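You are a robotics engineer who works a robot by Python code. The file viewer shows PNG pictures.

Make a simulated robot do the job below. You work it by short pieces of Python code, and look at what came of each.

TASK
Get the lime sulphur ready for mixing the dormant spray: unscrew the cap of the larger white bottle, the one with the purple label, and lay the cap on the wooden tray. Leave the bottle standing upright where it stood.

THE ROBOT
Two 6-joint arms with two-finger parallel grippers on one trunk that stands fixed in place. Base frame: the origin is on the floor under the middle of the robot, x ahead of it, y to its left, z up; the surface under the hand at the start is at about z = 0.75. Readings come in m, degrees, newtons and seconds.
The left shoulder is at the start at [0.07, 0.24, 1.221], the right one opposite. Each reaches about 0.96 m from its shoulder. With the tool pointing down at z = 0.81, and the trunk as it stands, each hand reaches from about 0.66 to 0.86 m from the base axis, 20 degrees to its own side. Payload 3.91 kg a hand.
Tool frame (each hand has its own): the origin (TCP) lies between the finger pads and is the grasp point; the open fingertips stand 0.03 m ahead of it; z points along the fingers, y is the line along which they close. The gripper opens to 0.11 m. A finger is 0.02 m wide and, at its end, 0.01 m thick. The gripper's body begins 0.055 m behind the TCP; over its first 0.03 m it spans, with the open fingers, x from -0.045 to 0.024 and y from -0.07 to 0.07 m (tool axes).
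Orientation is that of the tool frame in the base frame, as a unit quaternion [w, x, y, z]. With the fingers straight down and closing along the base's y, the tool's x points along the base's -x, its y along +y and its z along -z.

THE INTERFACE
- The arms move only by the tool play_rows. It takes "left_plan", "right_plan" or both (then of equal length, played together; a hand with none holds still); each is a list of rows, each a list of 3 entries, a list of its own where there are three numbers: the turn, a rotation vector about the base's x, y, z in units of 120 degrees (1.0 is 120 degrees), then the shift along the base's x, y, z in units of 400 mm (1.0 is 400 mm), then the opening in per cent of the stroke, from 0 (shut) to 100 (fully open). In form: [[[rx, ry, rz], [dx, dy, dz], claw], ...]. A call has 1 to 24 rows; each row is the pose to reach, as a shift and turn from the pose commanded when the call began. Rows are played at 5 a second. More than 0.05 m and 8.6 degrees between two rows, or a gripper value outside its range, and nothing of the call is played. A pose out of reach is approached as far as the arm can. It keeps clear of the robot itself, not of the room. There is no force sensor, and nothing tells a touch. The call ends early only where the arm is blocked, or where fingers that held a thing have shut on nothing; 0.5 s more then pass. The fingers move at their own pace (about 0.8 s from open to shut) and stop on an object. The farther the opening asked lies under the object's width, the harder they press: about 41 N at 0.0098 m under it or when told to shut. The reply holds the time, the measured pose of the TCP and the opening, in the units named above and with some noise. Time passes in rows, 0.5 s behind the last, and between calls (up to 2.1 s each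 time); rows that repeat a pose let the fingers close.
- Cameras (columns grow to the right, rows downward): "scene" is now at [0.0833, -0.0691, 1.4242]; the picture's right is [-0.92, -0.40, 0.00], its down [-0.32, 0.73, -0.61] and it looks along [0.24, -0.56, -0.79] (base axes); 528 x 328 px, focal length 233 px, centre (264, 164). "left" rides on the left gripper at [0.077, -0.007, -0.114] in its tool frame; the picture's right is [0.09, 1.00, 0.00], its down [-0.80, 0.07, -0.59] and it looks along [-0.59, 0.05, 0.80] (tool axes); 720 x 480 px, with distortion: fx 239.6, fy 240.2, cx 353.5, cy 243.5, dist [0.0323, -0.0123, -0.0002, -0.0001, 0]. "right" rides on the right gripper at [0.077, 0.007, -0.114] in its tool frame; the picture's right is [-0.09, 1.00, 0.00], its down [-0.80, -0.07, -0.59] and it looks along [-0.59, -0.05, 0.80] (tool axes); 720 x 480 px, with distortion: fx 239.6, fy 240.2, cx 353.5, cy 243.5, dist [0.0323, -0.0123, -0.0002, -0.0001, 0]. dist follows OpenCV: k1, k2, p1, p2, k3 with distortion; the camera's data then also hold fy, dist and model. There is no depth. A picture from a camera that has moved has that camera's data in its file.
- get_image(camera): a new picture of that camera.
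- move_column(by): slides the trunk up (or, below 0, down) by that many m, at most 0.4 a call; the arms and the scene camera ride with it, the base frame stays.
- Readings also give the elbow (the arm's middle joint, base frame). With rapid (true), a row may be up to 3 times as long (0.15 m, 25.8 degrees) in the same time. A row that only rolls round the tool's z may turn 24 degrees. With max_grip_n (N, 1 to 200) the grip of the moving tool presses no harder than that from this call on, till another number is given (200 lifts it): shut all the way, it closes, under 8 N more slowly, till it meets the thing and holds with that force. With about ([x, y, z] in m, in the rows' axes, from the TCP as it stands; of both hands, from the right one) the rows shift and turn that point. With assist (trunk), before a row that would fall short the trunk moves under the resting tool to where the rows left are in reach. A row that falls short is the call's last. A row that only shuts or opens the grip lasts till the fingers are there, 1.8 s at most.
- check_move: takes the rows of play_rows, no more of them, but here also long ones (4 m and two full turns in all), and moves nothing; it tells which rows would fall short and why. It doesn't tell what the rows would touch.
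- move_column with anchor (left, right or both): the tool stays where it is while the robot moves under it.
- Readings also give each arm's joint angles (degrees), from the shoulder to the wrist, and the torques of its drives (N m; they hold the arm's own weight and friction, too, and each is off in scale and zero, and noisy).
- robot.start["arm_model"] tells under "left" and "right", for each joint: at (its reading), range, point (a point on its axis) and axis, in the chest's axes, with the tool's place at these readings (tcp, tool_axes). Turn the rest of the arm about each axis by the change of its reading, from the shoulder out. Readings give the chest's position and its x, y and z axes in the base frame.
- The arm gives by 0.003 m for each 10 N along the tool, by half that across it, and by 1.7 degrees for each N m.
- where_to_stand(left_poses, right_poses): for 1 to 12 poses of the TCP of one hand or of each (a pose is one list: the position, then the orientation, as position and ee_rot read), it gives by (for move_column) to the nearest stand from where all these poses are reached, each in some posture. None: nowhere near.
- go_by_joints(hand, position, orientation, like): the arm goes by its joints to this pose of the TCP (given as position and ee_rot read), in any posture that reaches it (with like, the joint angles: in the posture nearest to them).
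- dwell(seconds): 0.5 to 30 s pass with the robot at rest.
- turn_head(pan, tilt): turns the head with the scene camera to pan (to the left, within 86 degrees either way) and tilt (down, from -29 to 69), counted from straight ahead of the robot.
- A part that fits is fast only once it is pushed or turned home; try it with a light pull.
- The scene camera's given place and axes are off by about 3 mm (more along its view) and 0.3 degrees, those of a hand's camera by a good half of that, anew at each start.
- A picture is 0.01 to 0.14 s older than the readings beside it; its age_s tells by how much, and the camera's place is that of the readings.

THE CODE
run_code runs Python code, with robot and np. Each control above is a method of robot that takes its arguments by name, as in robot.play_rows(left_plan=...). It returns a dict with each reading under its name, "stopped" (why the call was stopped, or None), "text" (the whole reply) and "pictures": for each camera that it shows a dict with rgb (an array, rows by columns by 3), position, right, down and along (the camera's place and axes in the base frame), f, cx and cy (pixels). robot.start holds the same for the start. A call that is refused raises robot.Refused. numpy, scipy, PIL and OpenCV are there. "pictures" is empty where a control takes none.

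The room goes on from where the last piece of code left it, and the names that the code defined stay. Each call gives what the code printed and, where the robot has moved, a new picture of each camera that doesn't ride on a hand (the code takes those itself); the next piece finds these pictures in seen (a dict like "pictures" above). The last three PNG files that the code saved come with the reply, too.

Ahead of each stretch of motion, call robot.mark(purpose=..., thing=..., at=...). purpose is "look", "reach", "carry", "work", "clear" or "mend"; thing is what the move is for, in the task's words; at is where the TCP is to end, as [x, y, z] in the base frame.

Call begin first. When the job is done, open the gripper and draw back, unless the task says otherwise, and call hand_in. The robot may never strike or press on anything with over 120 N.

Request:
begin()

```text
The code runs in /workdir/runs/start0.
t: 0.0
left_position: [0.6853, 0.4642, 0.9088]
left_ee_rot: [-0.002, 0.001, 1.0, 0.001]
left_opening: 0.11
left_joint angles: [45.3, 23.3, 0.0, 67.7, 17.8, -114.2, -9.5]
left_joint torques: [24.48, 6.52, -0.61, 7.45, -0.16, -0.14, 0.01]
left_elbow: [0.3526, 0.4014, 0.9697]
right_position: [0.3842, -0.4316, 1.1929]
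right_ee_rot: [0.0, 0.001, 1.0, 0.0]
right_opening: 0.11
right_joint angles: [8.1, 121.7, 0.0, 124.0, -58.9, 79.8, -151.0]
right_joint torques: [6.15, 15.79, -1.09, -3.19, -0.02, 0.05, -0.01]
right_elbow: [0.0593, -0.5901, 1.4375]
trunk travel left (down, up): [-0.716, 0.224]
chest position: [0.0036, 0.0002, 1.2204]
chest axes: [[1.0, 0.0002, -0.0027], [-0.0002, 1.0, 0.0004], [0.0027, -0.0004, 1.0]]
head pan, tilt: [-66.7, 52.6]
at 0 s; pictures: scene
```

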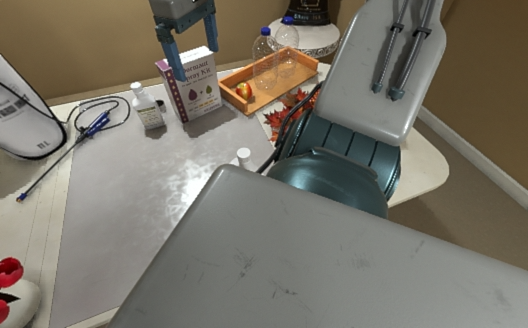

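```python
from PIL import Image
import json
print(robot.start.keys())
print(robot.start['text'])
print(json.dumps(robot.start['arm_model'],default=lambda x: x.tolist()))
def save(p,name,s=1):
    im=Image.fromarray(p['rgb'])
    if s!=1: im=im.resize((int(im.width*s),int(im.height*s)),Image.LANCZOS)
    im.save(name)
P={}
for c in ['scene','left','right']:
    r=robot.get_image(camera=c)
    p=r['pictures'][c]; P[c]=p
    print(c,{k:v for k,v in p.items() if k!='rgb'})
    save(p,c+'.png',3 if c=='scene' else 2)
```

```text
dict_keys(['stopped', 'text', 't', 'left_position', 'left_ee_rot', 'left_opening', 'left_joint angles', 'left_joint torques', 'left_elbow', 'right_position', 'right_ee_rot', 'right_opening', 'right_joint angles', 'right_joint torques', 'right_elbow', 'trunk travel left (down, up)', 'chest position', 'chest axes', 'head pan, tilt', 'pictures', 'arm_model'])
t: 0.0
left_position: [0.6853, 0.4642, 0.9088]
left_ee_rot: [-0.002, 0.001, 1.0, 0.001]
left_opening: 0.11
left_joint angles: [45.3, 23.3, 0.0, 67.7, 17.8, -114.2, -9.5]
left_joint torques: [24.48, 6.52, -0.61, 7.45, -0.16, -0.14, 0.01]
left_elbow: [0.3526, 0.4014, 0.9697]
right_position: [0.3842, -0.4316, 1.1929]
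right_ee_rot: [0.0, 0.001, 1.0, 0.0]
right_opening: 0.11
right_joint angles: [8.1, 121.7, 0.0, 124.0, -58.9, 79.8, -151.0]
right_joint torques: [6.15, 15.79, -1.09, -3.19, -0.02, 0.05, -0.01]
right_elbow: [0.0593, -0.5901, 1.4375]
trunk travel left (down, up): [-0.716, 0.224]
chest position: [0.0036, 0.0002, 1.2204]
chest axes: [[1.0, 0.0002, -0.0027], [-0.0002, 1.0, 0.0004], [0.0027, -0.0004, 1.0]]
head pan, tilt: [-66.7, 52.6]
{"left": {"at": [45.29, 23.35, 0.0, 67.65, 17.82, -114.22, -9.51], "range": [[-66.0, 170.0], [-23.0, 147.0], [0.0, 0.0], [2.0, 144.0], [-164.0, 164.0], [-115.0, 115.0], [-172.0, 172.0]], "point": [[0.0668, 0.1663, 0.0008], [0.0668, 0.2405, 0.0008], [0.1472, 0.2892, -0.0785], [0.349, 0.4029, -0.2492], [0.4592, 0.4276, -0.2188], [0.6789, 0.4645, -0.1174], [0.6792, 0.4645, -0.1724]], "axis": [[0.0, -1.0, 0.0004], [0.7016, 0.0003, 0.7126], [0.0, 0.0, 0.0], [0.2824, -0.9182, -0.2777], [-0.8977, -0.1509, -0.414], [0.1653, -0.9862, 0.001], [-0.0042, 0.0003, 1.0]], "slides": [false, false, false, false, false, false, false], "tcp": [0.6797, 0.4645, -0.3074], "tool_axes": [[-1.0, -0.0001, -0.0042], [-0.0001, 1.0, -0.0003], [0.0042, -0.0003, -1.0]]}, "right": {"at": [8.09, 121.67, 0.0, 124.04, -58.9, 79.83, -151.03], "range": [[-66.0, 170.0], [-23.0, 147.0], [0.0, 0.0], [2.0, 144.0], [-164.0, 164.0], [-115.0, 115.0], [-172.0, 172.0]], "point": [[0.0668, -0.1653, 0.0009], [0.0668, -0.2395, 0.001], [0.0575, -0.3441, 0.0649], [0.0557, -0.5883, 0.217], [0.1648, -0.5476, 0.2074], [0.3759, -0.4309, 0.1652], [0.3762, -0.4309, 0.1102]], "axis": [[0.0, -1.0, 0.0004], [-0.9897, -0.0001, -0.1433], [0.0, 0.0, 0.0], [-0.122, 0.5253, 0.8421], [0.8622, 0.4764, -0.1723], [-0.484, 0.8751, -0.0026], [0.0051, -0.0001, -1.0]], "slides": [false, false, false, false, false, false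, false], "tcp": [0.3769, -0.431, -0.0248], "tool_axes": [[-1.0, 0.0003, -0.0051], [0.0003, 1.0, -0.0001], [0.0051, -0.0001, -1.0]]}}
scene {'position': array([ 0.0833, -0.0691,  1.4242]), 'right': array([-0.9184, -0.3957,  0.0023]), 'down': array([-0.3158,  0.7294, -0.6069]), 'along': array([ 0.2385, -0.558 , -0.7948]), 'f': 233.4, 'cx': 264.0, 'cy': 164.0, 'age_s': 0.042}
left {'position': array([0.6096, 0.4568, 1.023 ]), 'right': array([-0.0883,  0.9961,  0.0016]), 'down': array([0.8017, 0.0702, 0.5936]), 'along': array([ 0.5912,  0.0537, -0.8047]), 'f': 239.6, 'cx': 353.5, 'cy': 243.5, 'fy': 240.2, 'dist': array([ 0.0323, -0.0123, -0.0002, -0.0001,  0.    ]), 'model': 'radial', 'age_s': 0.036}
right {'position': array([ 0.3062, -0.4238,  1.308 ]), 'right': array([0.0884, 0.9961, 0.0013]), 'down': array([ 0.8006, -0.0718,  0.595 ]), 'along': array([ 0.5927, -0.0516, -0.8038]), 'f': 239.6, 'cx': 353.5, 'cy': 243.5, 'fy': 240.2, 'dist': array([ 0.0323, -0.0123, -0.0002, -0.0001,  0.    ]), 'model': 'radial', 'age_s': 0.041}
at 0 s; pictures: scene.png, left.png, right.png
```

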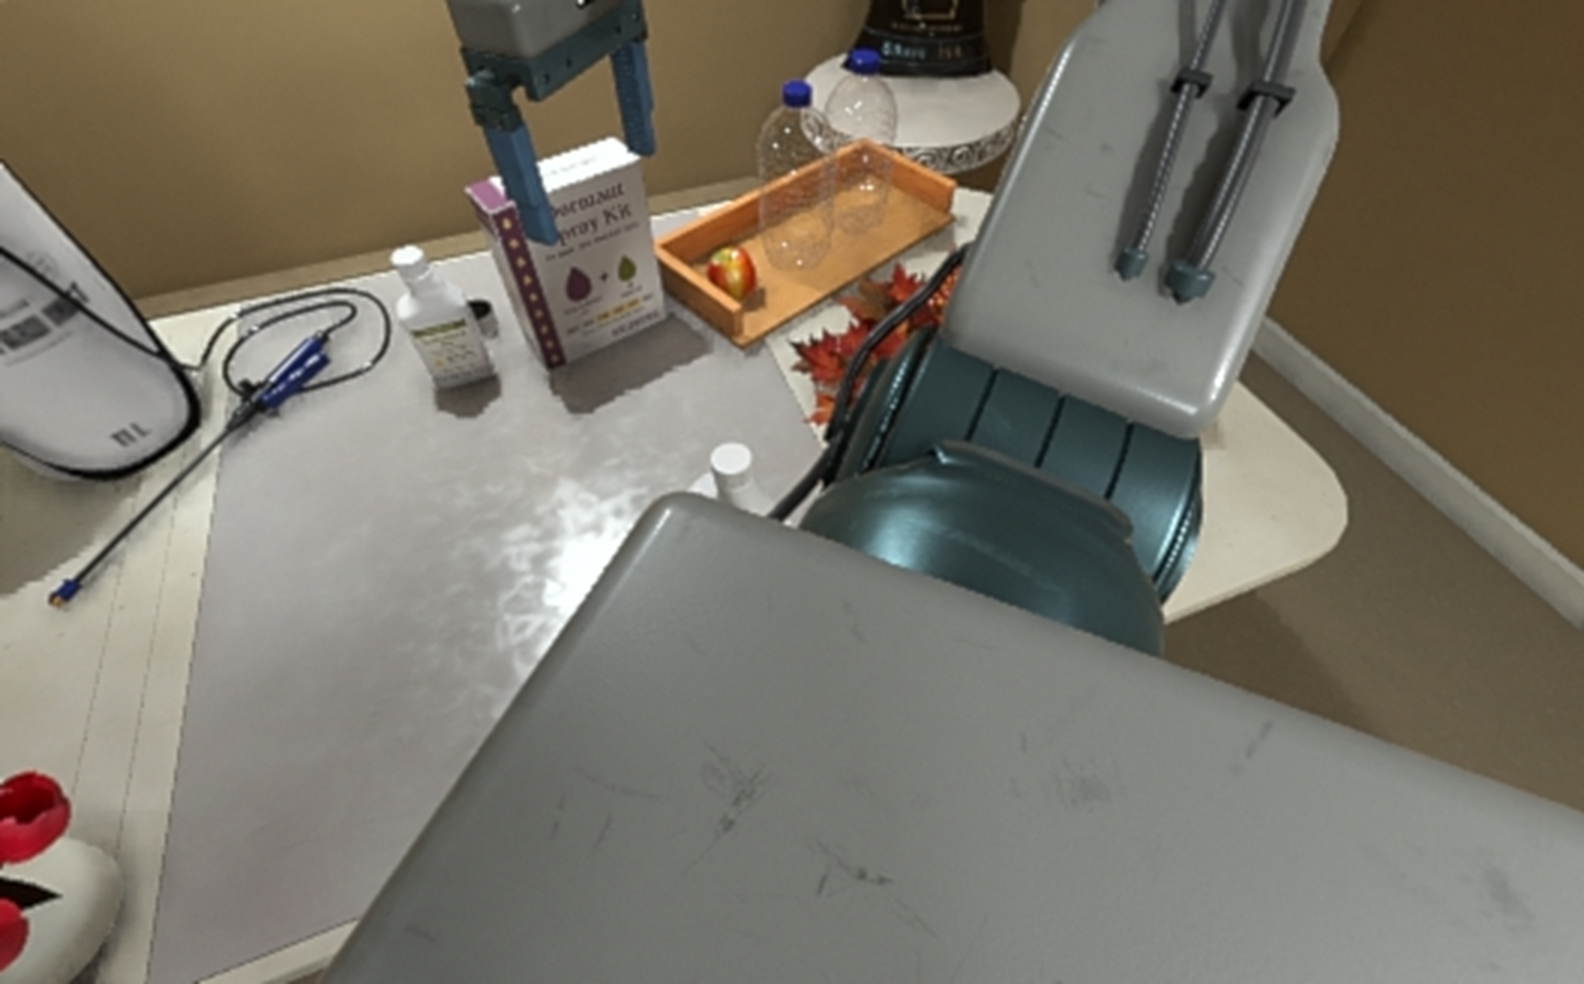

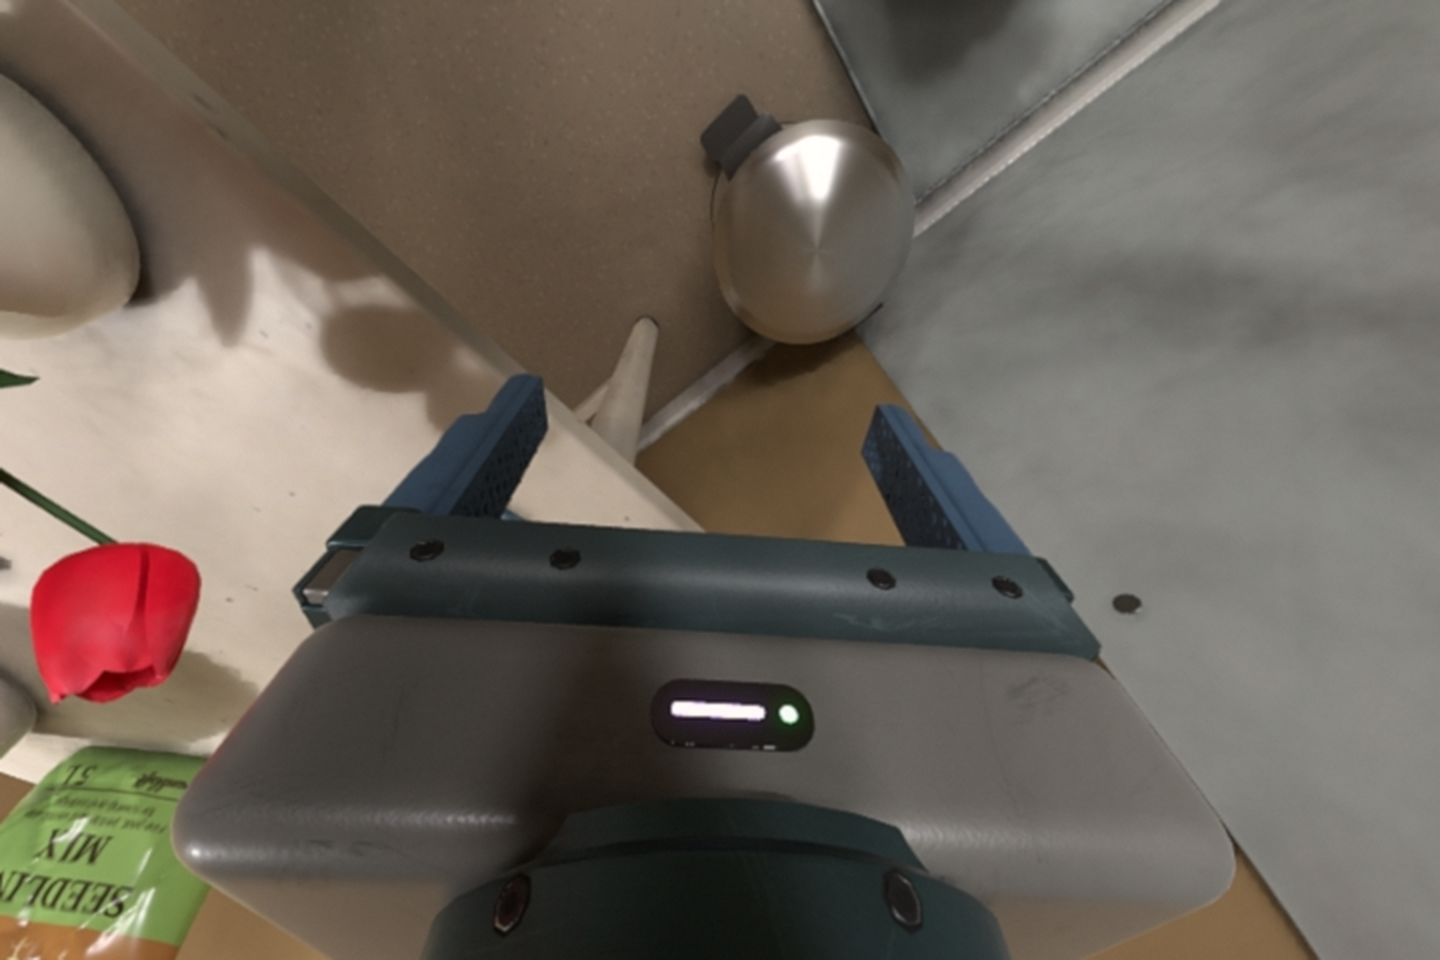

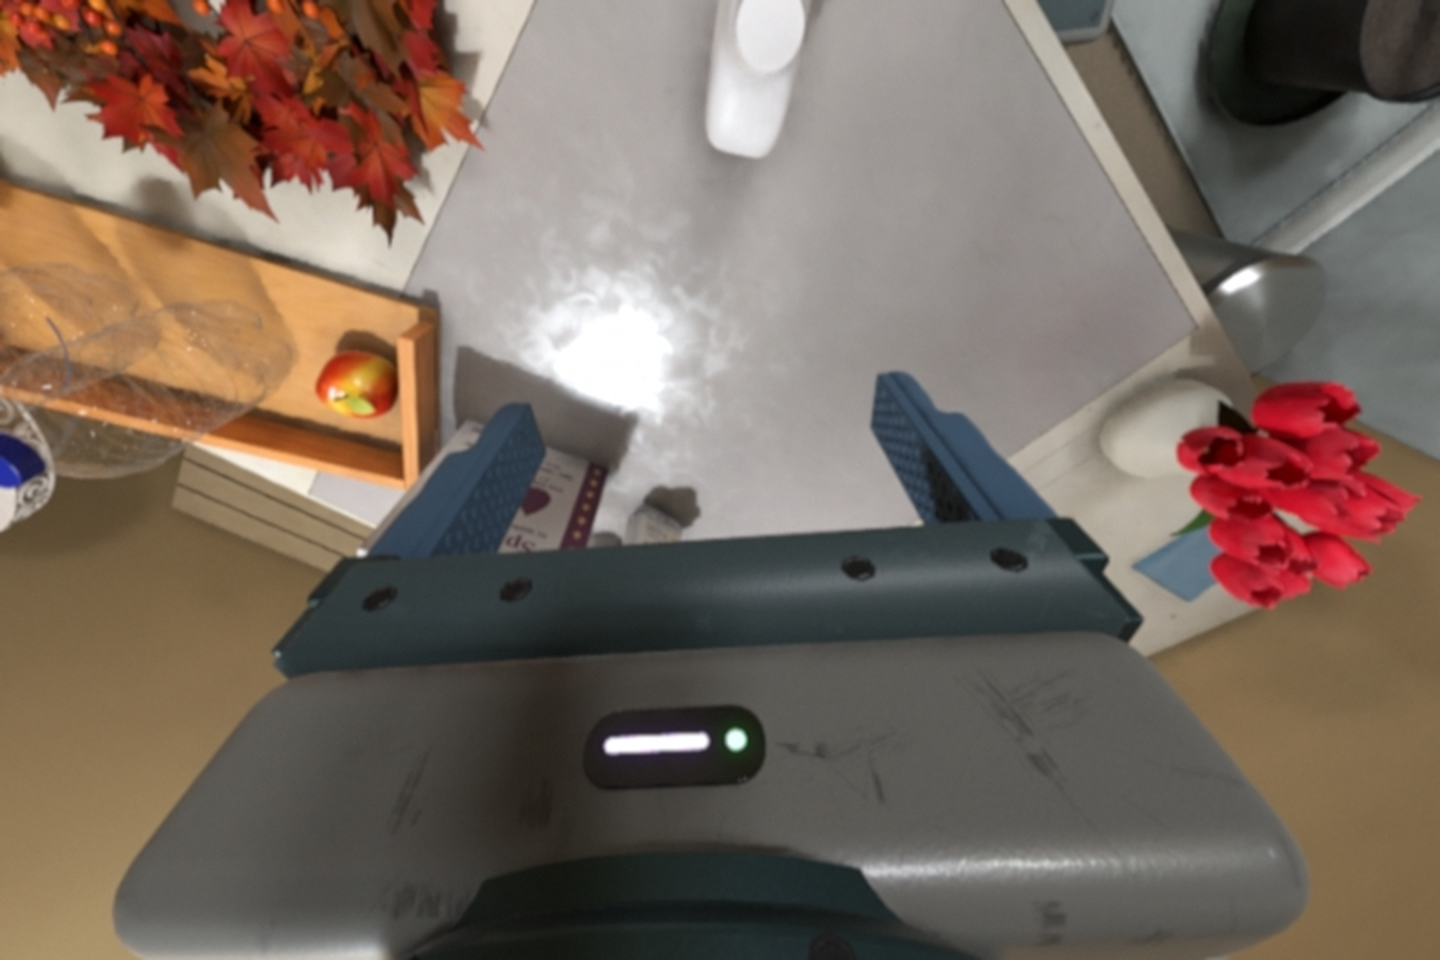

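```python
import cv2
from scipy.spatial.transform import Rotation as Rot
def ray(p,u,v):
    if 'dist' in p:
        K=np.array([[p['f'],0,p['cx']],[0,p['fy'],p['cy']],[0,0,1]])
        x,y=cv2.undistortPoints(np.array([[[u,v]]],float),K,np.array(p['dist']))[0,0]
    else:
        x,y=(u-p['cx'])/p['f'],(v-p['cy'])/p['f']
    d=np.array(p['along'])+x*np.array(p['right'])+y*np.array(p['down'])
    return np.array(p['position']),d/np.linalg.norm(d)
def onz(p,u,v,z):
    o,d=ray(p,u,v); return o+d*(z-o[2])/d[2]
def tri(*rays):
    A=np.zeros((3,3));b=np.zeros(3)
    for o,d in rays:
        M=np.eye(3)-np.outer(d,d);A+=M;b+=M@o
    X=np.linalg.solve(A,b)
    return X,[np.linalg.norm(np.cross(X-o,d)) for o,d in rays]
def proj(p,X):
    X=np.atleast_2d(X)-np.array(p['position'])
    c=np.stack([X@np.array(p['right']),X@np.array(p['down']),X@np.array(p['along'])],1)
    x=c[:,0]/c[:,2];y=c[:,1]/c[:,2]
    if 'dist' in p:
        k1,k2,p1,p2,k3=p['dist'];r2=x*x+y*y
        g=1+k1*r2+k2*r2**2+k3*r2**3
        x,y=x*g+2*p1*x*y+p2*(r2+2*x*x), y*g+p1*(r2+2*y*y)+2*p2*x*y
    return np.stack([p['cx']+p['f']*x,p['cy']+p.get('fy',p['f'])*y],1)
def crop(p,name,box,s=8):
    im=Image.fromarray(p['rgb']).crop(box); im=im.resize((im.width*s,im.height*s),Image.BICUBIC); im.save(name)
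S,R,L=P['scene'],P['right'],P['left']
print('cap',tri(ray(S,243.5,152.3),ray(R,385,13)))
print('apple',tri(ray(S,243.7,90.5),ray(R,178.5,192)))
print('mat corner',tri(ray(S,49,328),ray(R,598,163)))
print('tray corner',tri(ray(S,247,115),ray(R,219,154)))
def topdown(p,z,name,xr=(-0.4,1.2),yr=(-1.2,0.8),res=0.002):
    xs=np.arange(xr[1],xr[0],-res);ys=np.arange(yr[1],yr[0],-res)
    Y,X=np.meshgrid(ys,xs)
    pts=np.stack([X.ravel(),Y.ravel(),np.full(X.size,z)],1)
    uv=proj(p,pts)
    c=(pts-p['position'])
    dep=c@p['along']; ang=dep/np.linalg.norm(c,axis=1)
    uv[ang<0.45]=-10
    m=cv2.remap(p['rgb'],uv[:,0].reshape(X.shape).astype('f4'),uv[:,1].reshape(X.shape).astype('f4'),cv2.INTER_LINEAR)
    for x in np.arange(np.ceil(xr[0]*10)/10,xr[1],0.1):
        r=int((xr[1]-x)/res);cv2.line(m,(0,r),(m.shape[1],r),(0,255,255),1);cv2.putText(m,'%.1f'%x,(2,r-2),0,0.4,(255,255,0))
    for y in np.arange(np.ceil(yr[0]*10)/10,yr[1],0.1):
        cc=int((yr[1]-y)/res);cv2.line(m,(cc,0),(cc,m.shape[0]),(0,255,255),1);cv2.putText(m,'%.1f'%y,(cc+2,12),0,0.4,(255,255,0))
    Image.fromarray(m).save(name)
topdown(S,0.75,'tS.png');topdown(R,0.75,'tR.png');topdown(L,0.75,'tL.png')
```

```text
cap (array([ 0.27269607, -0.38900382,  0.98864611]), [np.float64(0.0017510263488721444), np.float64(0.0017510263488720104)])
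apple (array([ 0.49089839, -0.80700973,  0.83354481]), [np.float64(0.00151293133096617), np.float64(0.001512931330966088)])
mat corner (array([0.53483205, 0.09776584, 0.77516892]), [np.float64(0.005238799629642372), np.float64(0.005238799629642333)])
tray corner (array([ 0.43172245, -0.71154261,  0.79656849]), [np.float64(0.0013795670383198082), np.float64(0.0013795670383196198)])
at 0 s; pictures: tS.png, tR.png, tL.png
```

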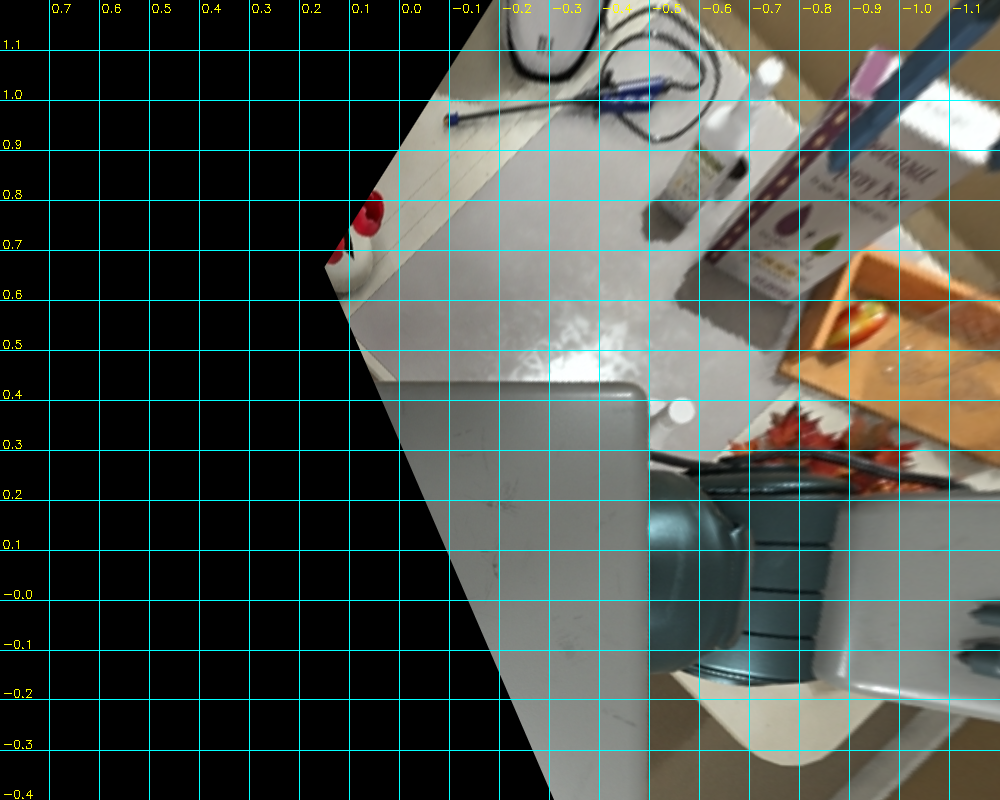

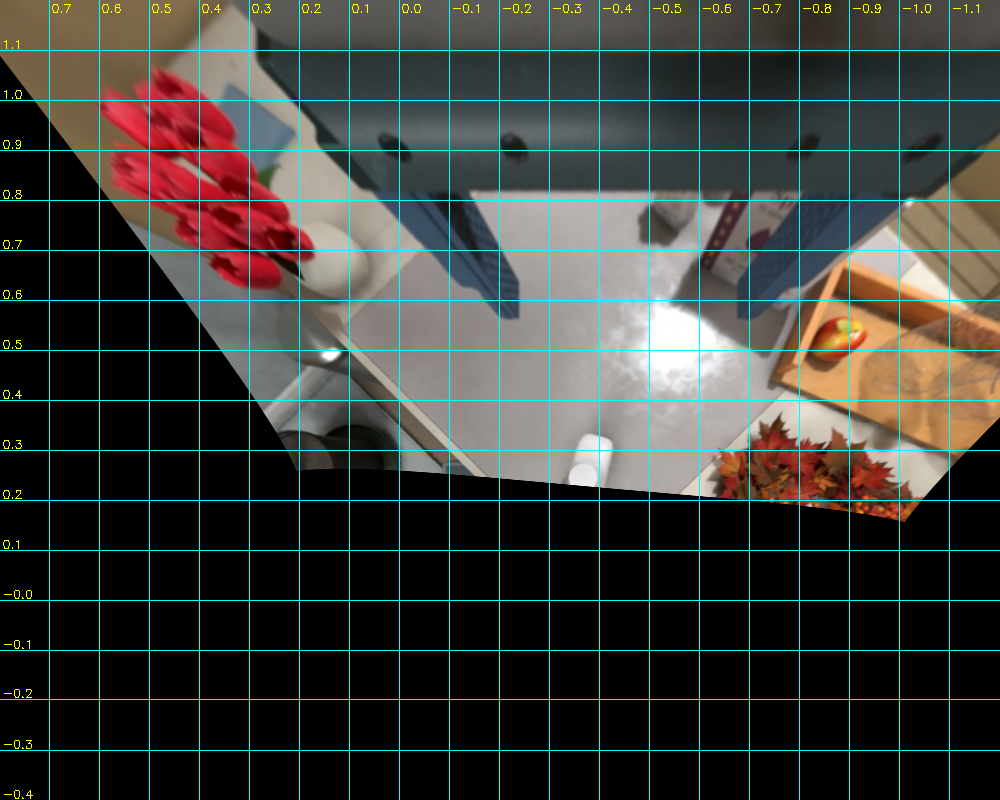

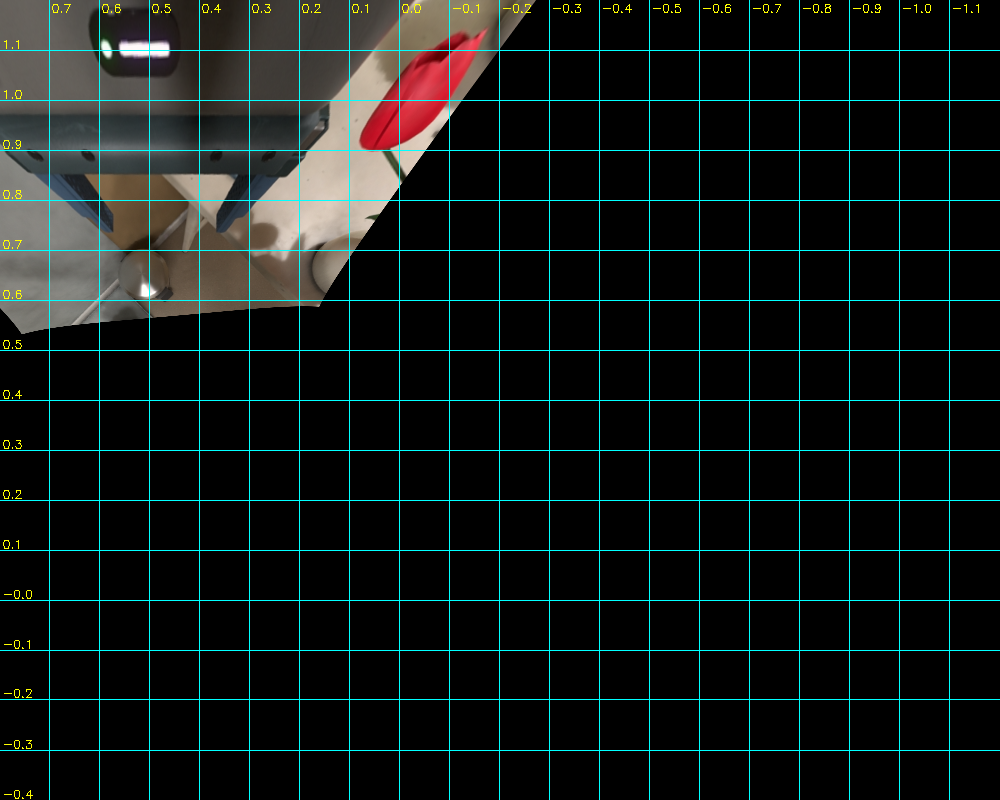

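```python
robot.mark(purpose="look",thing="the larger white bottle and the way to it",at=[0.3842,-0.4316,1.1929])
r=robot.turn_head(pan=-20,tilt=55)
print(r['text'])
S2=robot.get_image(camera='scene')['pictures']['scene']
print({k:v for k,v in S2.items() if k!='rgb'})
save(S2,'scene2.png',3)
```

```text
t: 1.5
left_position: [0.6851, 0.4643, 0.9086]
left_ee_rot: [-0.002, 0.001, 1.0, 0.002]
left_opening: 0.11
left_joint angles: [45.3, 23.4, 0.0, 67.7, 17.8, -114.3, -9.5]
left_joint torques: [24.48, 6.85, -0.64, 7.37, -0.14, -0.14, -0.01]
left_elbow: [0.3465, 0.4026, 0.9705]
right_position: [0.3843, -0.4315, 1.1927]
right_ee_rot: [-0.001, 0.001, 1.0, 0.001]
right_opening: 0.11
right_joint angles: [8.0, 121.8, 0.0, 124.0, -58.8, 79.7, -151.1]
right_joint torques: [5.92, 15.69, -0.91, -3.19, -0.04, 0.12, 0.02]
right_elbow: [0.0598, -0.589, 1.4375]
trunk travel left (down, up): [-0.716, 0.224]
chest position: [0.0037, 0.0002, 1.2204]
chest axes: [[1.0, 0.0, -0.0027], [0.0, 1.0, 0.0004], [0.0027, -0.0004, 1.0]]
head pan, tilt: [-20.1, 55.1]
{'position': array([ 0.1214, -0.0254,  1.4209]), 'right': array([-3.435e-01, -9.392e-01,  5.000e-04]), 'down': array([-0.7717,  0.2819, -0.5701]), 'along': array([ 0.5353, -0.1962, -0.8216]), 'f': 233.4, 'cx': 264.0, 'cy': 164.0, 'age_s': 0.018}
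at 2 s; pictures: scene, scene2.png
```

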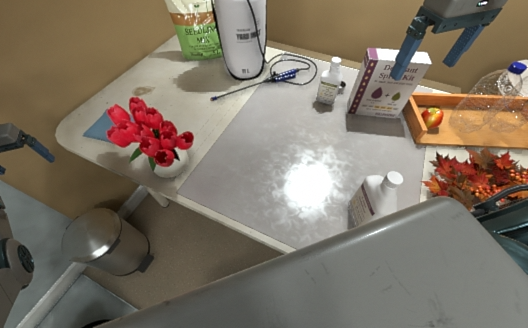

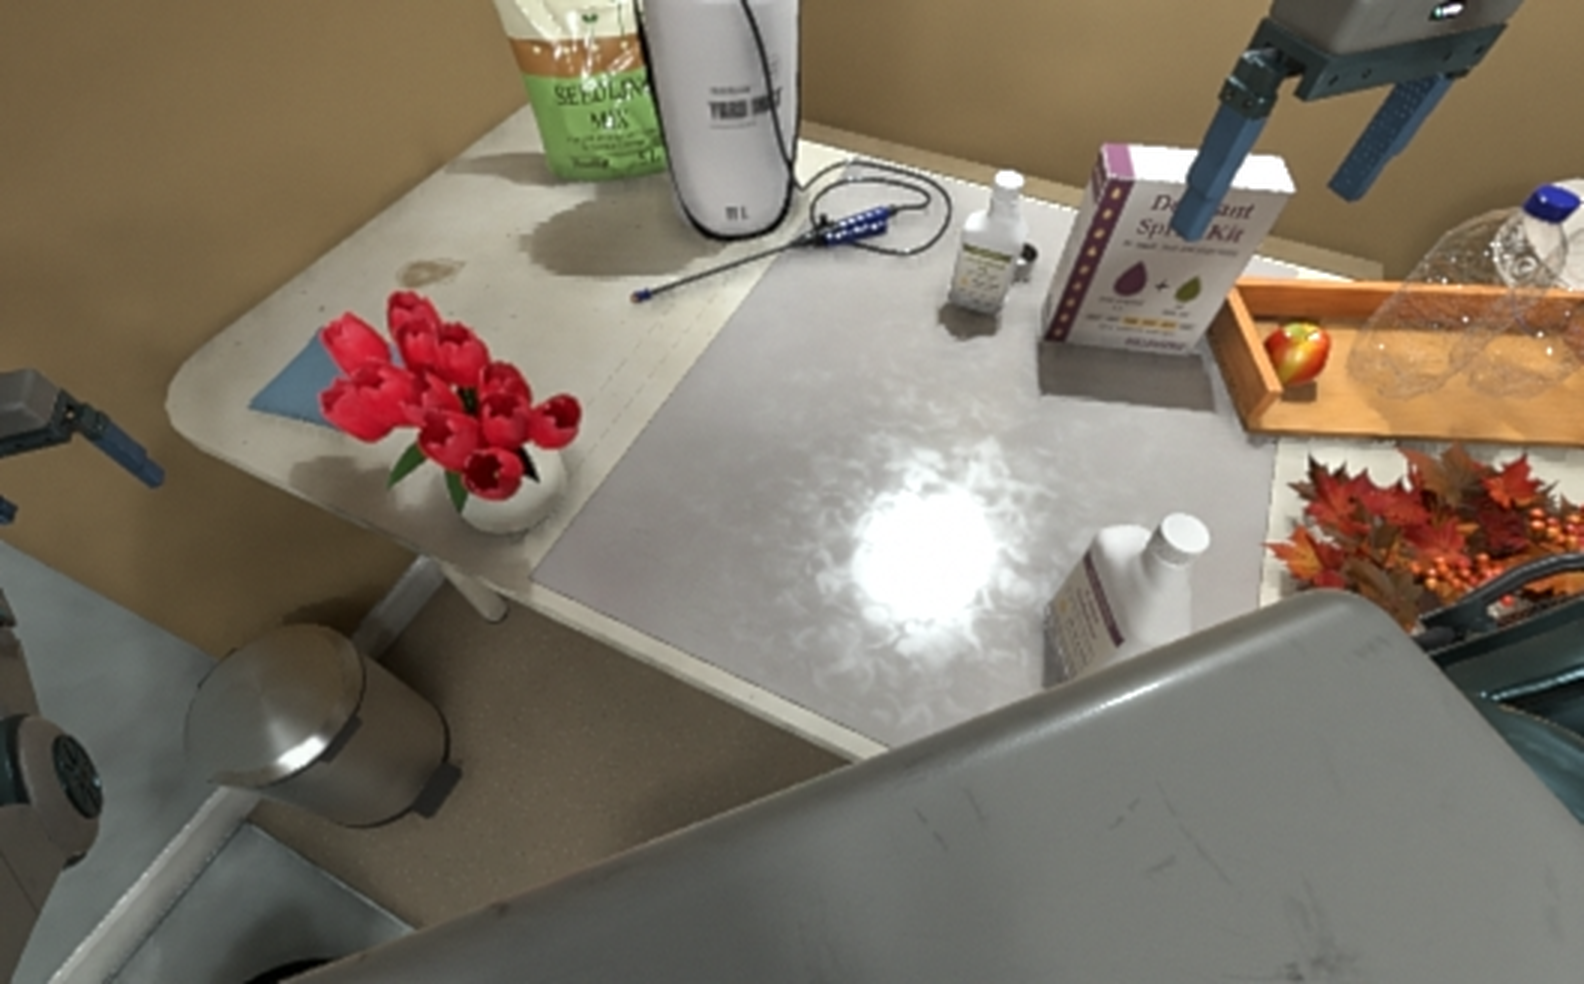

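```python
def avg(cam,n=6):
    ps=[robot.get_image(camera=cam)['pictures'][cam] for _ in range(n)]
    p=dict(ps[-1]); p['rgb']=np.mean([q['rgb'].astype(float) for q in ps],0).round().astype('u1')
    for k in ['position','right','down','along']: p[k]=np.mean([q[k] for q in ps],0)
    return p
S2=avg('scene');R=avg('right')
def cropg(p,name,box,s=10,step=10,pts=None):
    im=Image.fromarray(p['rgb']).crop(box); im=np.array(im.resize((im.width*s,im.height*s),Image.BICUBIC))
    for u in range(-(-box[0]//step)*step,box[2],step):
        x=int((u-box[0]+0.5)*s);cv2.line(im,(x,0),(x,8),(0,255,0),1);cv2.putText(im,str(u),(x-10,20),0,0.4,(0,160,0))
        for v in range(-(-box[1]//step)*step,box[3],step):
            cv2.circle(im,(x,int((v-box[1]+0.5)*s)),1,(0,200,0),-1)
    for v in range(-(-box[1]//step)*step,box[3],step):
        y=int((v-box[1]+0.5)*s);cv2.line(im,(0,y),(8,y),(0,255,0),1);cv2.putText(im,str(v),(10,y+4),0,0.4,(0,160,0))
    if pts is not None:
        for u,v in proj(p,pts):
            if abs(u)<5000 and abs(v)<5000: cv2.circle(im,(int((u-box[0]+0.5)*s),int((v-box[1]+0.5)*s)),1,(255,0,0),-1)
    Image.fromarray(im).save(name)
cropg(S2,'a.png',(335,160,425,240),11)
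cropg(R,'b.png',(335,0,435,100),10)
```

```text
at 2 s; pictures: a.png, b.png
```

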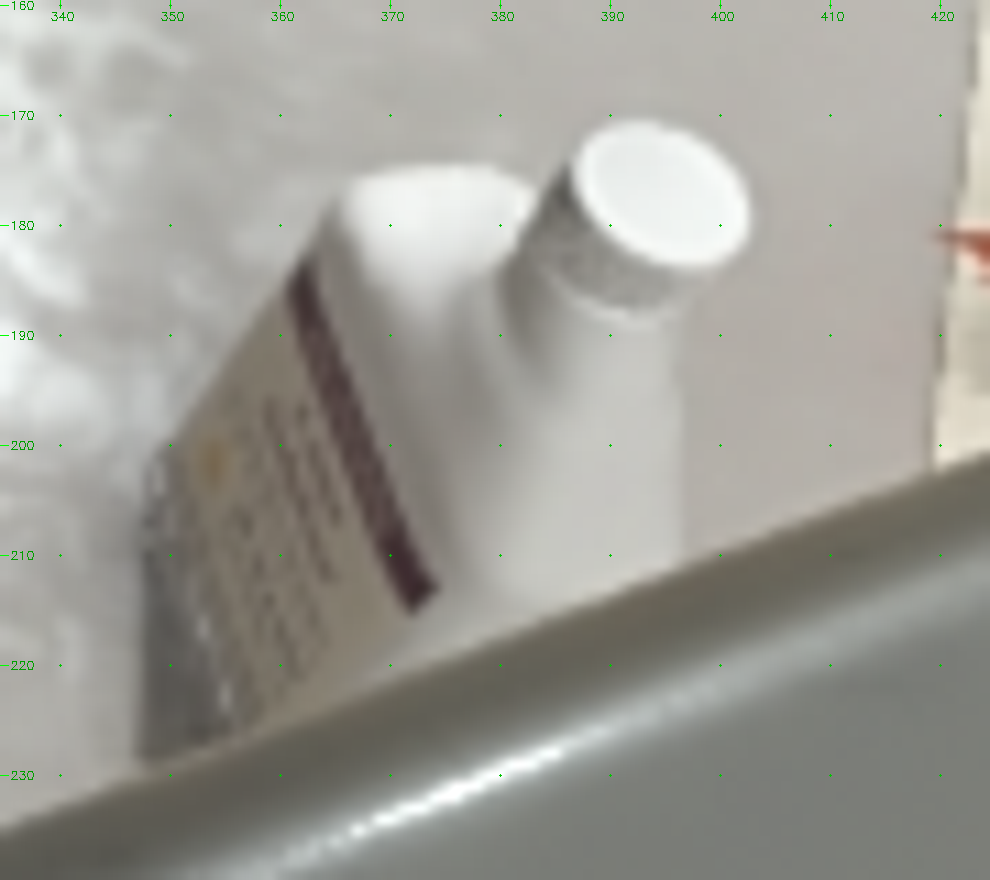

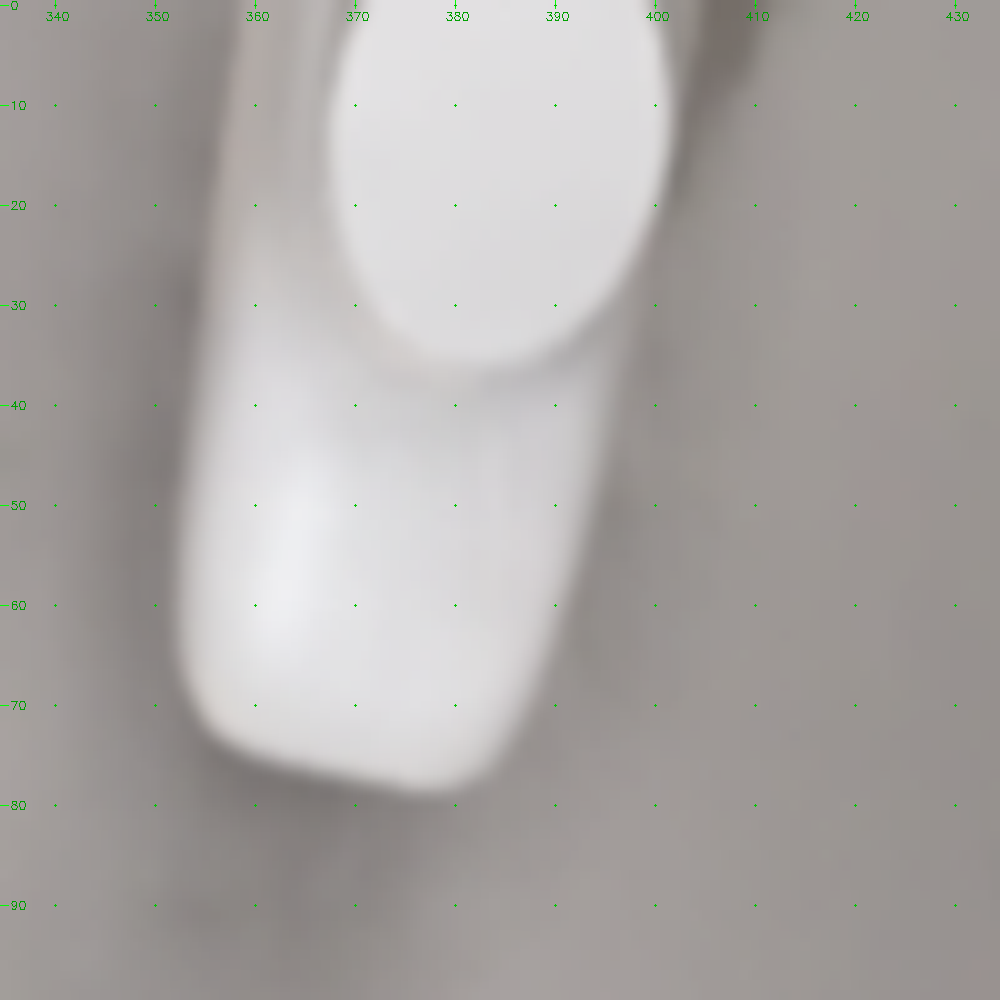

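```python
C,e=tri(ray(S,243.5,152.3),ray(S2,394.6,177.2),ray(R,384.6,12.5));print(C,e)
for uv in [(367.2,13),(401.8,11),(382,36.5)]: print('cap rim',onz(R,*uv,C[2]))
for uv in [(386.7,175.5),(402.7,179),(393,170.5),(397,184)]: print('cap rim S',onz(S2,*uv,C[2]))
for z in (0.92,0.90):
  print(z)
  for uv in [(358,0),(355,30),(352,60),(355,72),(361,76),(377,79),(385,76),(391,60),(398,33),(404.5,5)]: print('  body',uv,onz(R,*uv,z))
for z in (0.90,0.88,0.86):
  a,b=onz(S2,363,183,z),onz(S2,374.5,213,z);print(z,a,b,np.degrees(np.arctan2(*(a-b)[[1,0]])),np.linalg.norm(a-b))
print('mat corner',tri(ray(S2,530/3-.33,578/3-.33),ray(R,598,163)))
print('box corner',tri(ray(S2,1063/3-.33,343/3-.33),ray(S,567/3-.33,364/3-.33),ray(R,607/2,465/2)))
print('leaf',tri(ray(S2,1263/3-.33,543/3-.33),ray(R,485/2,149/2)))
print('tulip',tri(ray(S2,493/3-.33,472/3-.33),ray(R,1320/2,405/2)))
print('tulip',tri(ray(S2,560/3-.33,415/3-.33),ray(R,1222/2,450/2)))
topdown(S2,0.76,'tS.png');topdown(R,0.91,'tR.png',xr=(0.2,0.4),yr=(-0.5,-0.3),res=0.00025)
```

```text
[ 0.27323966 -0.38837685  0.98593429] [np.float64(0.002098805678183563), np.float64(0.0028573461002298238), np.float64(0.0031510493740373484)]
cap rim [ 0.26927359 -0.40657634  0.98593429]
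cap rim [ 0.27088856 -0.37330476  0.98593429]
cap rim [ 0.28760942 -0.39260034  0.98593429]
cap rim S [ 0.28357078 -0.37158686  0.98593429]
cap rim S [ 0.26415601 -0.39864971  0.98593429]
cap rim S [ 0.28971096 -0.39295124  0.98593429]
cap rim S [ 0.25808006 -0.3789219   0.98593429]
0.92
  body (358, 0) [ 0.25011262 -0.41292017  0.92      ]
  body (355, 30) [ 0.27500183 -0.41846945  0.92      ]
  body (352, 60) [ 0.30274785 -0.42467256  0.92      ]
  body (355, 72) [ 0.31527541 -0.42190152  0.92      ]
  body (361, 76) [ 0.32017631 -0.41438572  0.92      ]
  body (377, 79) [ 0.32528476 -0.39348267  0.92      ]
  body (385, 76) [ 0.32303324 -0.38289865  0.92      ]
  body (391, 60) [ 0.30722421 -0.37515788  0.92      ]
  body (398, 33) [ 0.28234888 -0.36691831  0.92      ]
  body (404.5, 5) [ 0.25892025 -0.36005895  0.92      ]
0.9
  body (358, 0) [ 0.24721046 -0.41236436  0.9       ]
  body (355, 30) [ 0.27338295 -0.41819977  0.9       ]
  body (352, 60) [ 0.30255955 -0.42472271  0.9       ]
  body (355, 72) [ 0.31573302 -0.42180879  0.9       ]
  body (361, 76) [ 0.32088661 -0.41390548  0.9       ]
  body (377, 79) [ 0.32625845 -0.39192467  0.9       ]
  body (385, 76) [ 0.32389085 -0.38079495  0.9       ]
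  body (391, 60) [ 0.30726671 -0.37265507  0.9       ]
  body (398, 33) [ 0.28110882 -0.36399067  0.9       ]
  body (404.5, 5) [ 0.25647221 -0.35677764  0.9       ]
0.9 [ 0.31755091 -0.36852237  0.9       ] [ 0.23800895 -0.34737166  0.9       ] -14.890732931146431 0.082305985199496
0.88 [ 0.32508214 -0.38169658  0.88      ] [ 0.24248616 -0.35973379  0.88      ] -14.890732931146431 0.08546613053255399
0.86 [ 0.33261337 -0.39487079  0.86      ] [ 0.24696337 -0.37209592  0.86      ] -14.890732931146427 0.088626275865612
mat corner (array([0.54199181, 0.11536638, 0.75605829]), [np.float64(0.004501624411668755), np.float64(0.004501624411668855)])
box corner (array([ 0.63056239, -0.58204087,  0.79714971]), [np.float64(0.00355850321681116), np.float64(0.005887420432714956), np.float64(0.00500210833417847)])
leaf (array([ 0.30514993, -0.61889683,  0.78653524]), [np.float64(6.519880290499349e-05), np.float64(6.519880290489597e-05)])
tulip (array([0.55292108, 0.0956674 , 0.9236321 ]), [np.float64(0.003426275635437613), np.float64(0.003426275635437669)])
tulip (array([0.59102899, 0.02847318, 0.92990082]), [np.float64(0.004838420526634048), np.float64(0.004838420526634074)])
at 2 s; pictures: tS.png, tR.png
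```

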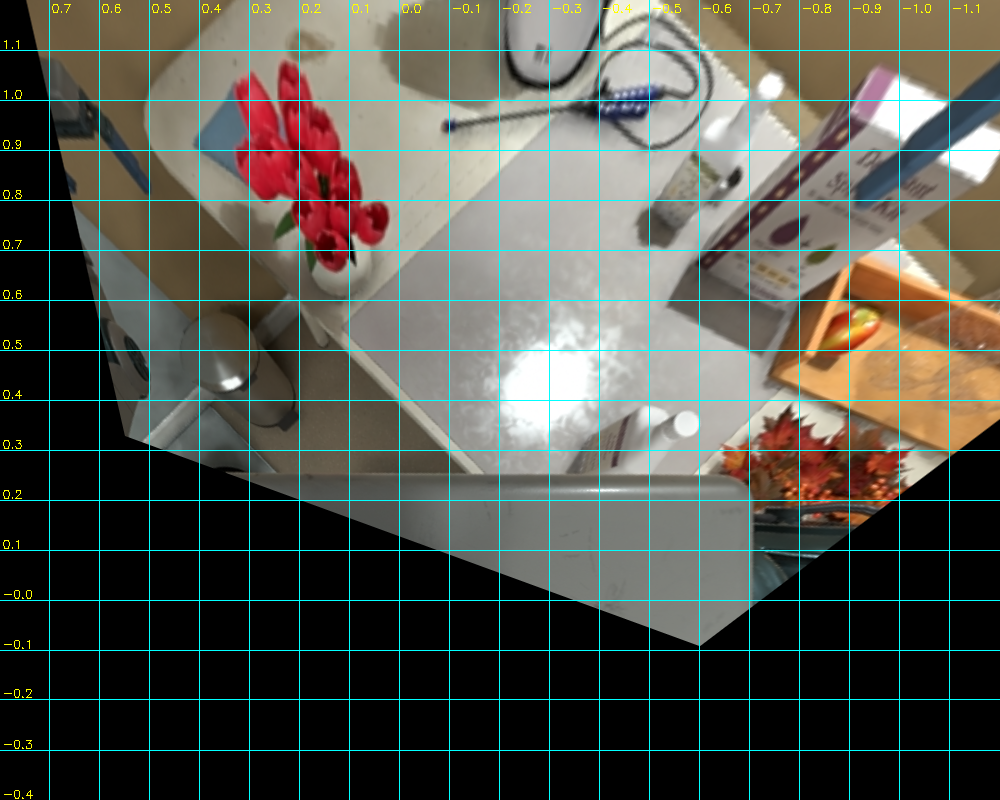

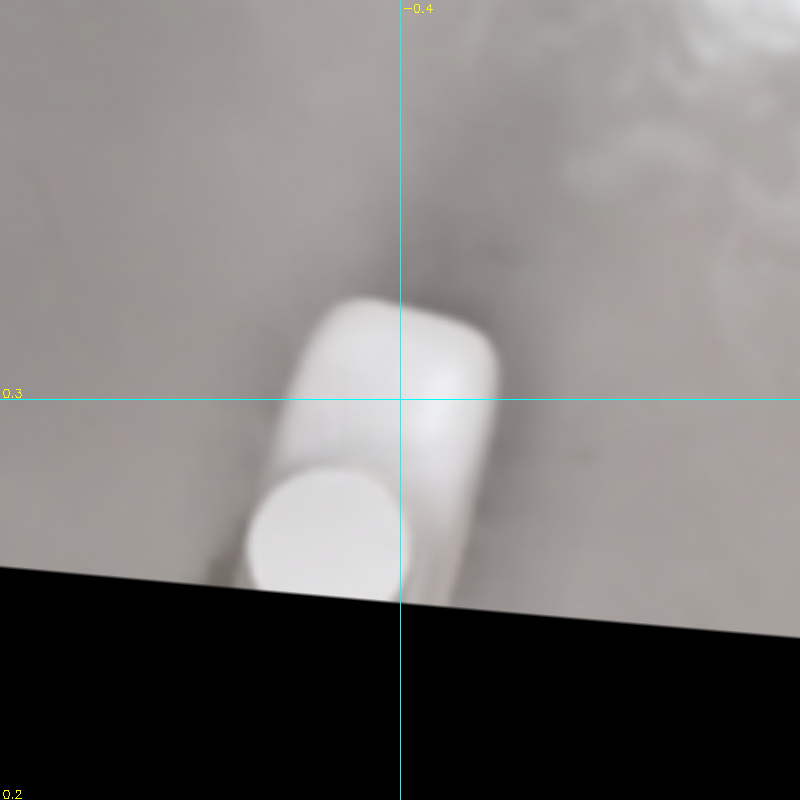

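```python
from scipy.optimize import least_squares
AM=robot.start['arm_model']
def fk(side,q,chest=(0.0036,0,1.2204),full=False):
    m=AM[side];Rm=np.eye(3);t=np.zeros(3);pts=[]
    for i in range(7):
        p=np.array(m['point'][i]);pts.append(Rm@p+t)
        a=np.array(m['axis'][i])
        if np.linalg.norm(a)<.5: continue
        Ri=Rot.from_rotvec(a/np.linalg.norm(a)*np.radians(q[i]-m['at'][i])).as_matrix()
        t=t+Rm@(p-Ri@p);Rm=Rm@Ri
    pos=Rm@np.array(m['tcp'])+t+np.array(chest)
    T=Rm@np.array(m['tool_axes']).T
    if full: return pos,T,np.array(pts)+np.array(chest)
    return pos,T
IDX=[0,1,3,4,5,6]
def ik(side,pos,T,q0,cz=1.2204,bounded=True):
    rg=np.array(AM[side]['range'])[IDX]
    def f(x):
        q=np.zeros(7);q[IDX]=x
        p,Tt=fk(side,q,(0.0036,0,cz))
        return np.r_[(p-pos)*5,Rot.from_matrix(Tt@T.T).as_rotvec()]
    x0=np.array(q0,float)[IDX]
    if bounded: s=least_squares(f,np.clip(x0,rg[:,0]+.01,rg[:,1]-.01),bounds=(rg[:,0],rg[:,1]),x_scale=50,max_nfev=60)
    else: s=least_squares(f,x0,x_scale=50,max_nfev=60)
    q=np.zeros(7);q[IDX]=s.x
    return q,np.linalg.norm(s.fun)
def allik(side,pos,T,cz=1.2204):
    out=[]
    for q5 in (-110,0,110):
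      for q6 in (-70,70):
        for q7 in (-120,0,120):
            q,e=ik(side,pos,T,[30,10,0,80,q5,q6,q7],cz)
            if e<2e-3 and not any(np.abs(q-o).max()<2 for o in out): out.append(q)
    return out
def Rz(a): return Rot.from_euler('z',a,degrees=True).as_matrix()
DOWN=np.diag([-1.,1,-1])
def Tdown(yaw): return Rz(yaw)@DOWN
def Tside(head,tilt=0,up=True):
    z=np.array([np.cos(np.radians(head))*np.cos(np.radians(tilt)),np.sin(np.radians(head))*np.cos(np.radians(tilt)),-np.sin(np.radians(tilt))])
    y=np.cross(z,[0,0,1.]);y/=np.linalg.norm(y)
    if not up:y=-y
    return np.stack([np.cross(y,z),y,z],1)
def quat(T):
    x,y,z,w=Rot.from_matrix(T).as_quat();return [float(w),float(x),float(y),float(z)]
def mat(q): return Rot.from_quat([q[1],q[2],q[3],q[0]]).as_matrix()
np.set_printoptions(precision=4,suppress=True,linewidth=160)
for T,p in [(Tside(-104.5),[0.271,-0.39,0.85]),(Tside(165.5,30),[0.29,-0.395,0.85]),(Tside(-14.5,20),[0.25,-0.385,0.85]),(Tside(-90),[0.271,-0.39,0.95])]:
    print(robot.where_to_stand(left_poses=[p+quat(T)])['text'])
for cz in (1.2204,1.32,1.42):
  for W in [(0.42,-0.13),(0.42,-0.17),(0.48,-0.14),(0.48,-0.18)]:
    for hd in (-90,-70):
        T=Tside(hd,10);d=T[:,2].copy();d[2]=0
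        p=np.array([*W,0.85])-0.02*d
        print(cz,W,hd,'L',[q.round(0).tolist() for q in allik('left',p,T,cz)])
    q,e=ik('right',np.array([*W,0.99]),Tdown(20),[30,0,0,100,0,-90,0],cz,False);print('   R',q.round(0),round(e,4))
```

```text
by: None
by: None
by: None
by: None
1.2204 (0.42, -0.13) -90 L []
1.2204 (0.42, -0.13) -70 L []
   R [  21.  -34.    0.  129.  -54. -140.  -53.] 0.0
1.2204 (0.42, -0.17) -90 L []
1.2204 (0.42, -0.17) -70 L []
   R [  23.  -22.    0.  131.  -41. -149.  -48.] 0.0
1.2204 (0.48, -0.14) -90 L []
1.2204 (0.48, -0.14) -70 L []
   R [  28.  -24.    0.  120.  -37. -144.  -40.] 0.0
1.2204 (0.48, -0.18) -90 L []
1.2204 (0.48, -0.18) -70 L []
   R [  29.  -14.    0.  121.  -24. -148.  -34.] 0.0
1.32 (0.42, -0.13) -90 L [[-4.0, -22.0, 0.0, 88.0, -122.0, 88.0, -96.0], [-4.0, -22.0, 0.0, 88.0, 58.0, -88.0, 84.0]]
1.32 (0.42, -0.13) -70 L []
   R [   8.  -30.    0.  125.  -39. -128.  -41.] 0.0
1.32 (0.42, -0.17) -90 L []
1.32 (0.42, -0.17) -70 L []
   R [  10.  -19.    0.  127.  -27. -134.  -36.] 0.0
1.32 (0.48, -0.14) -90 L [[5.0, -20.0, 0.0, 78.0, -120.0, 85.0, -95.0], [5.0, -20.0, 0.0, 78.0, 60.0, -85.0, 85.0]]
1.32 (0.48, -0.14) -70 L []
   R [  16.  -22.    0.  116.  -27. -130.  -32.] 0.0
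1.32 (0.48, -0.18) -90 L []
1.32 (0.48, -0.18) -70 L []
   R [  17.  -13.    0.  117.  -17. -134.  -28.] 0.0
1.42 (0.42, -0.13) -90 L [[0.0, -17.0, 0.0, 68.0, -115.0, 80.0, -110.0], [0.0, -17.0, 0.0, 68.0, 65.0, -80.0, 70.0]]
1.42 (0.42, -0.13) -70 L [[-10.0, -20.0, 0.0, 76.0, -111.0, 63.0, -110.0], [-10.0, -20.0, 0.0, 76.0, 68.0, -63.0, 70.0]]
   R [  -0.  -25.    0.  117.  -27. -114.  -32.] 0.0
1.42 (0.42, -0.17) -90 L [[1.0, -20.0, 0.0, 64.0, -118.0, 78.0, -111.0], [1.0, -20.0, 0.0, 64.0, 62.0, -78.0, 69.0]]
1.42 (0.42, -0.17) -70 L []
   R [   1.  -16.    0.  118.  -18. -118.  -28.] 0.0
1.42 (0.48, -0.14) -90 L [[10.0, -16.0, 0.0, 56.0, -113.0, 77.0, -111.0], [10.0, -16.0, 0.0, 56.0, 67.0, -77.0, 69.0]]
1.42 (0.48, -0.14) -70 L [[-1.0, -19.0, 0.0, 68.0, -110.0, 61.0, -109.0], [-1.0, -19.0, 0.0, 68.0, 70.0, -61.0, 71.0]]
   R [   9.  -18.    0.  108.  -20. -116.  -26.] 0.0
1.42 (0.48, -0.18) -90 L [[12.0, -19.0, 0.0, 52.0, -115.0, 74.0, -112.0], [11.0, -19.0, 0.0, 52.0, 65.0, -74.0, 68.0]]
1.42 (0.48, -0.18) -70 L [[0.0, -23.0, 0.0, 64.0, -112.0, 58.0, -111.0], [0.0, -23.0, 0.0, 64.0, 68.0, -58.0, 69.0]]
   R [   9.  -11.    0.  109.  -12. -118.  -24.] 0.0
at 2 s; pictures: scene
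```

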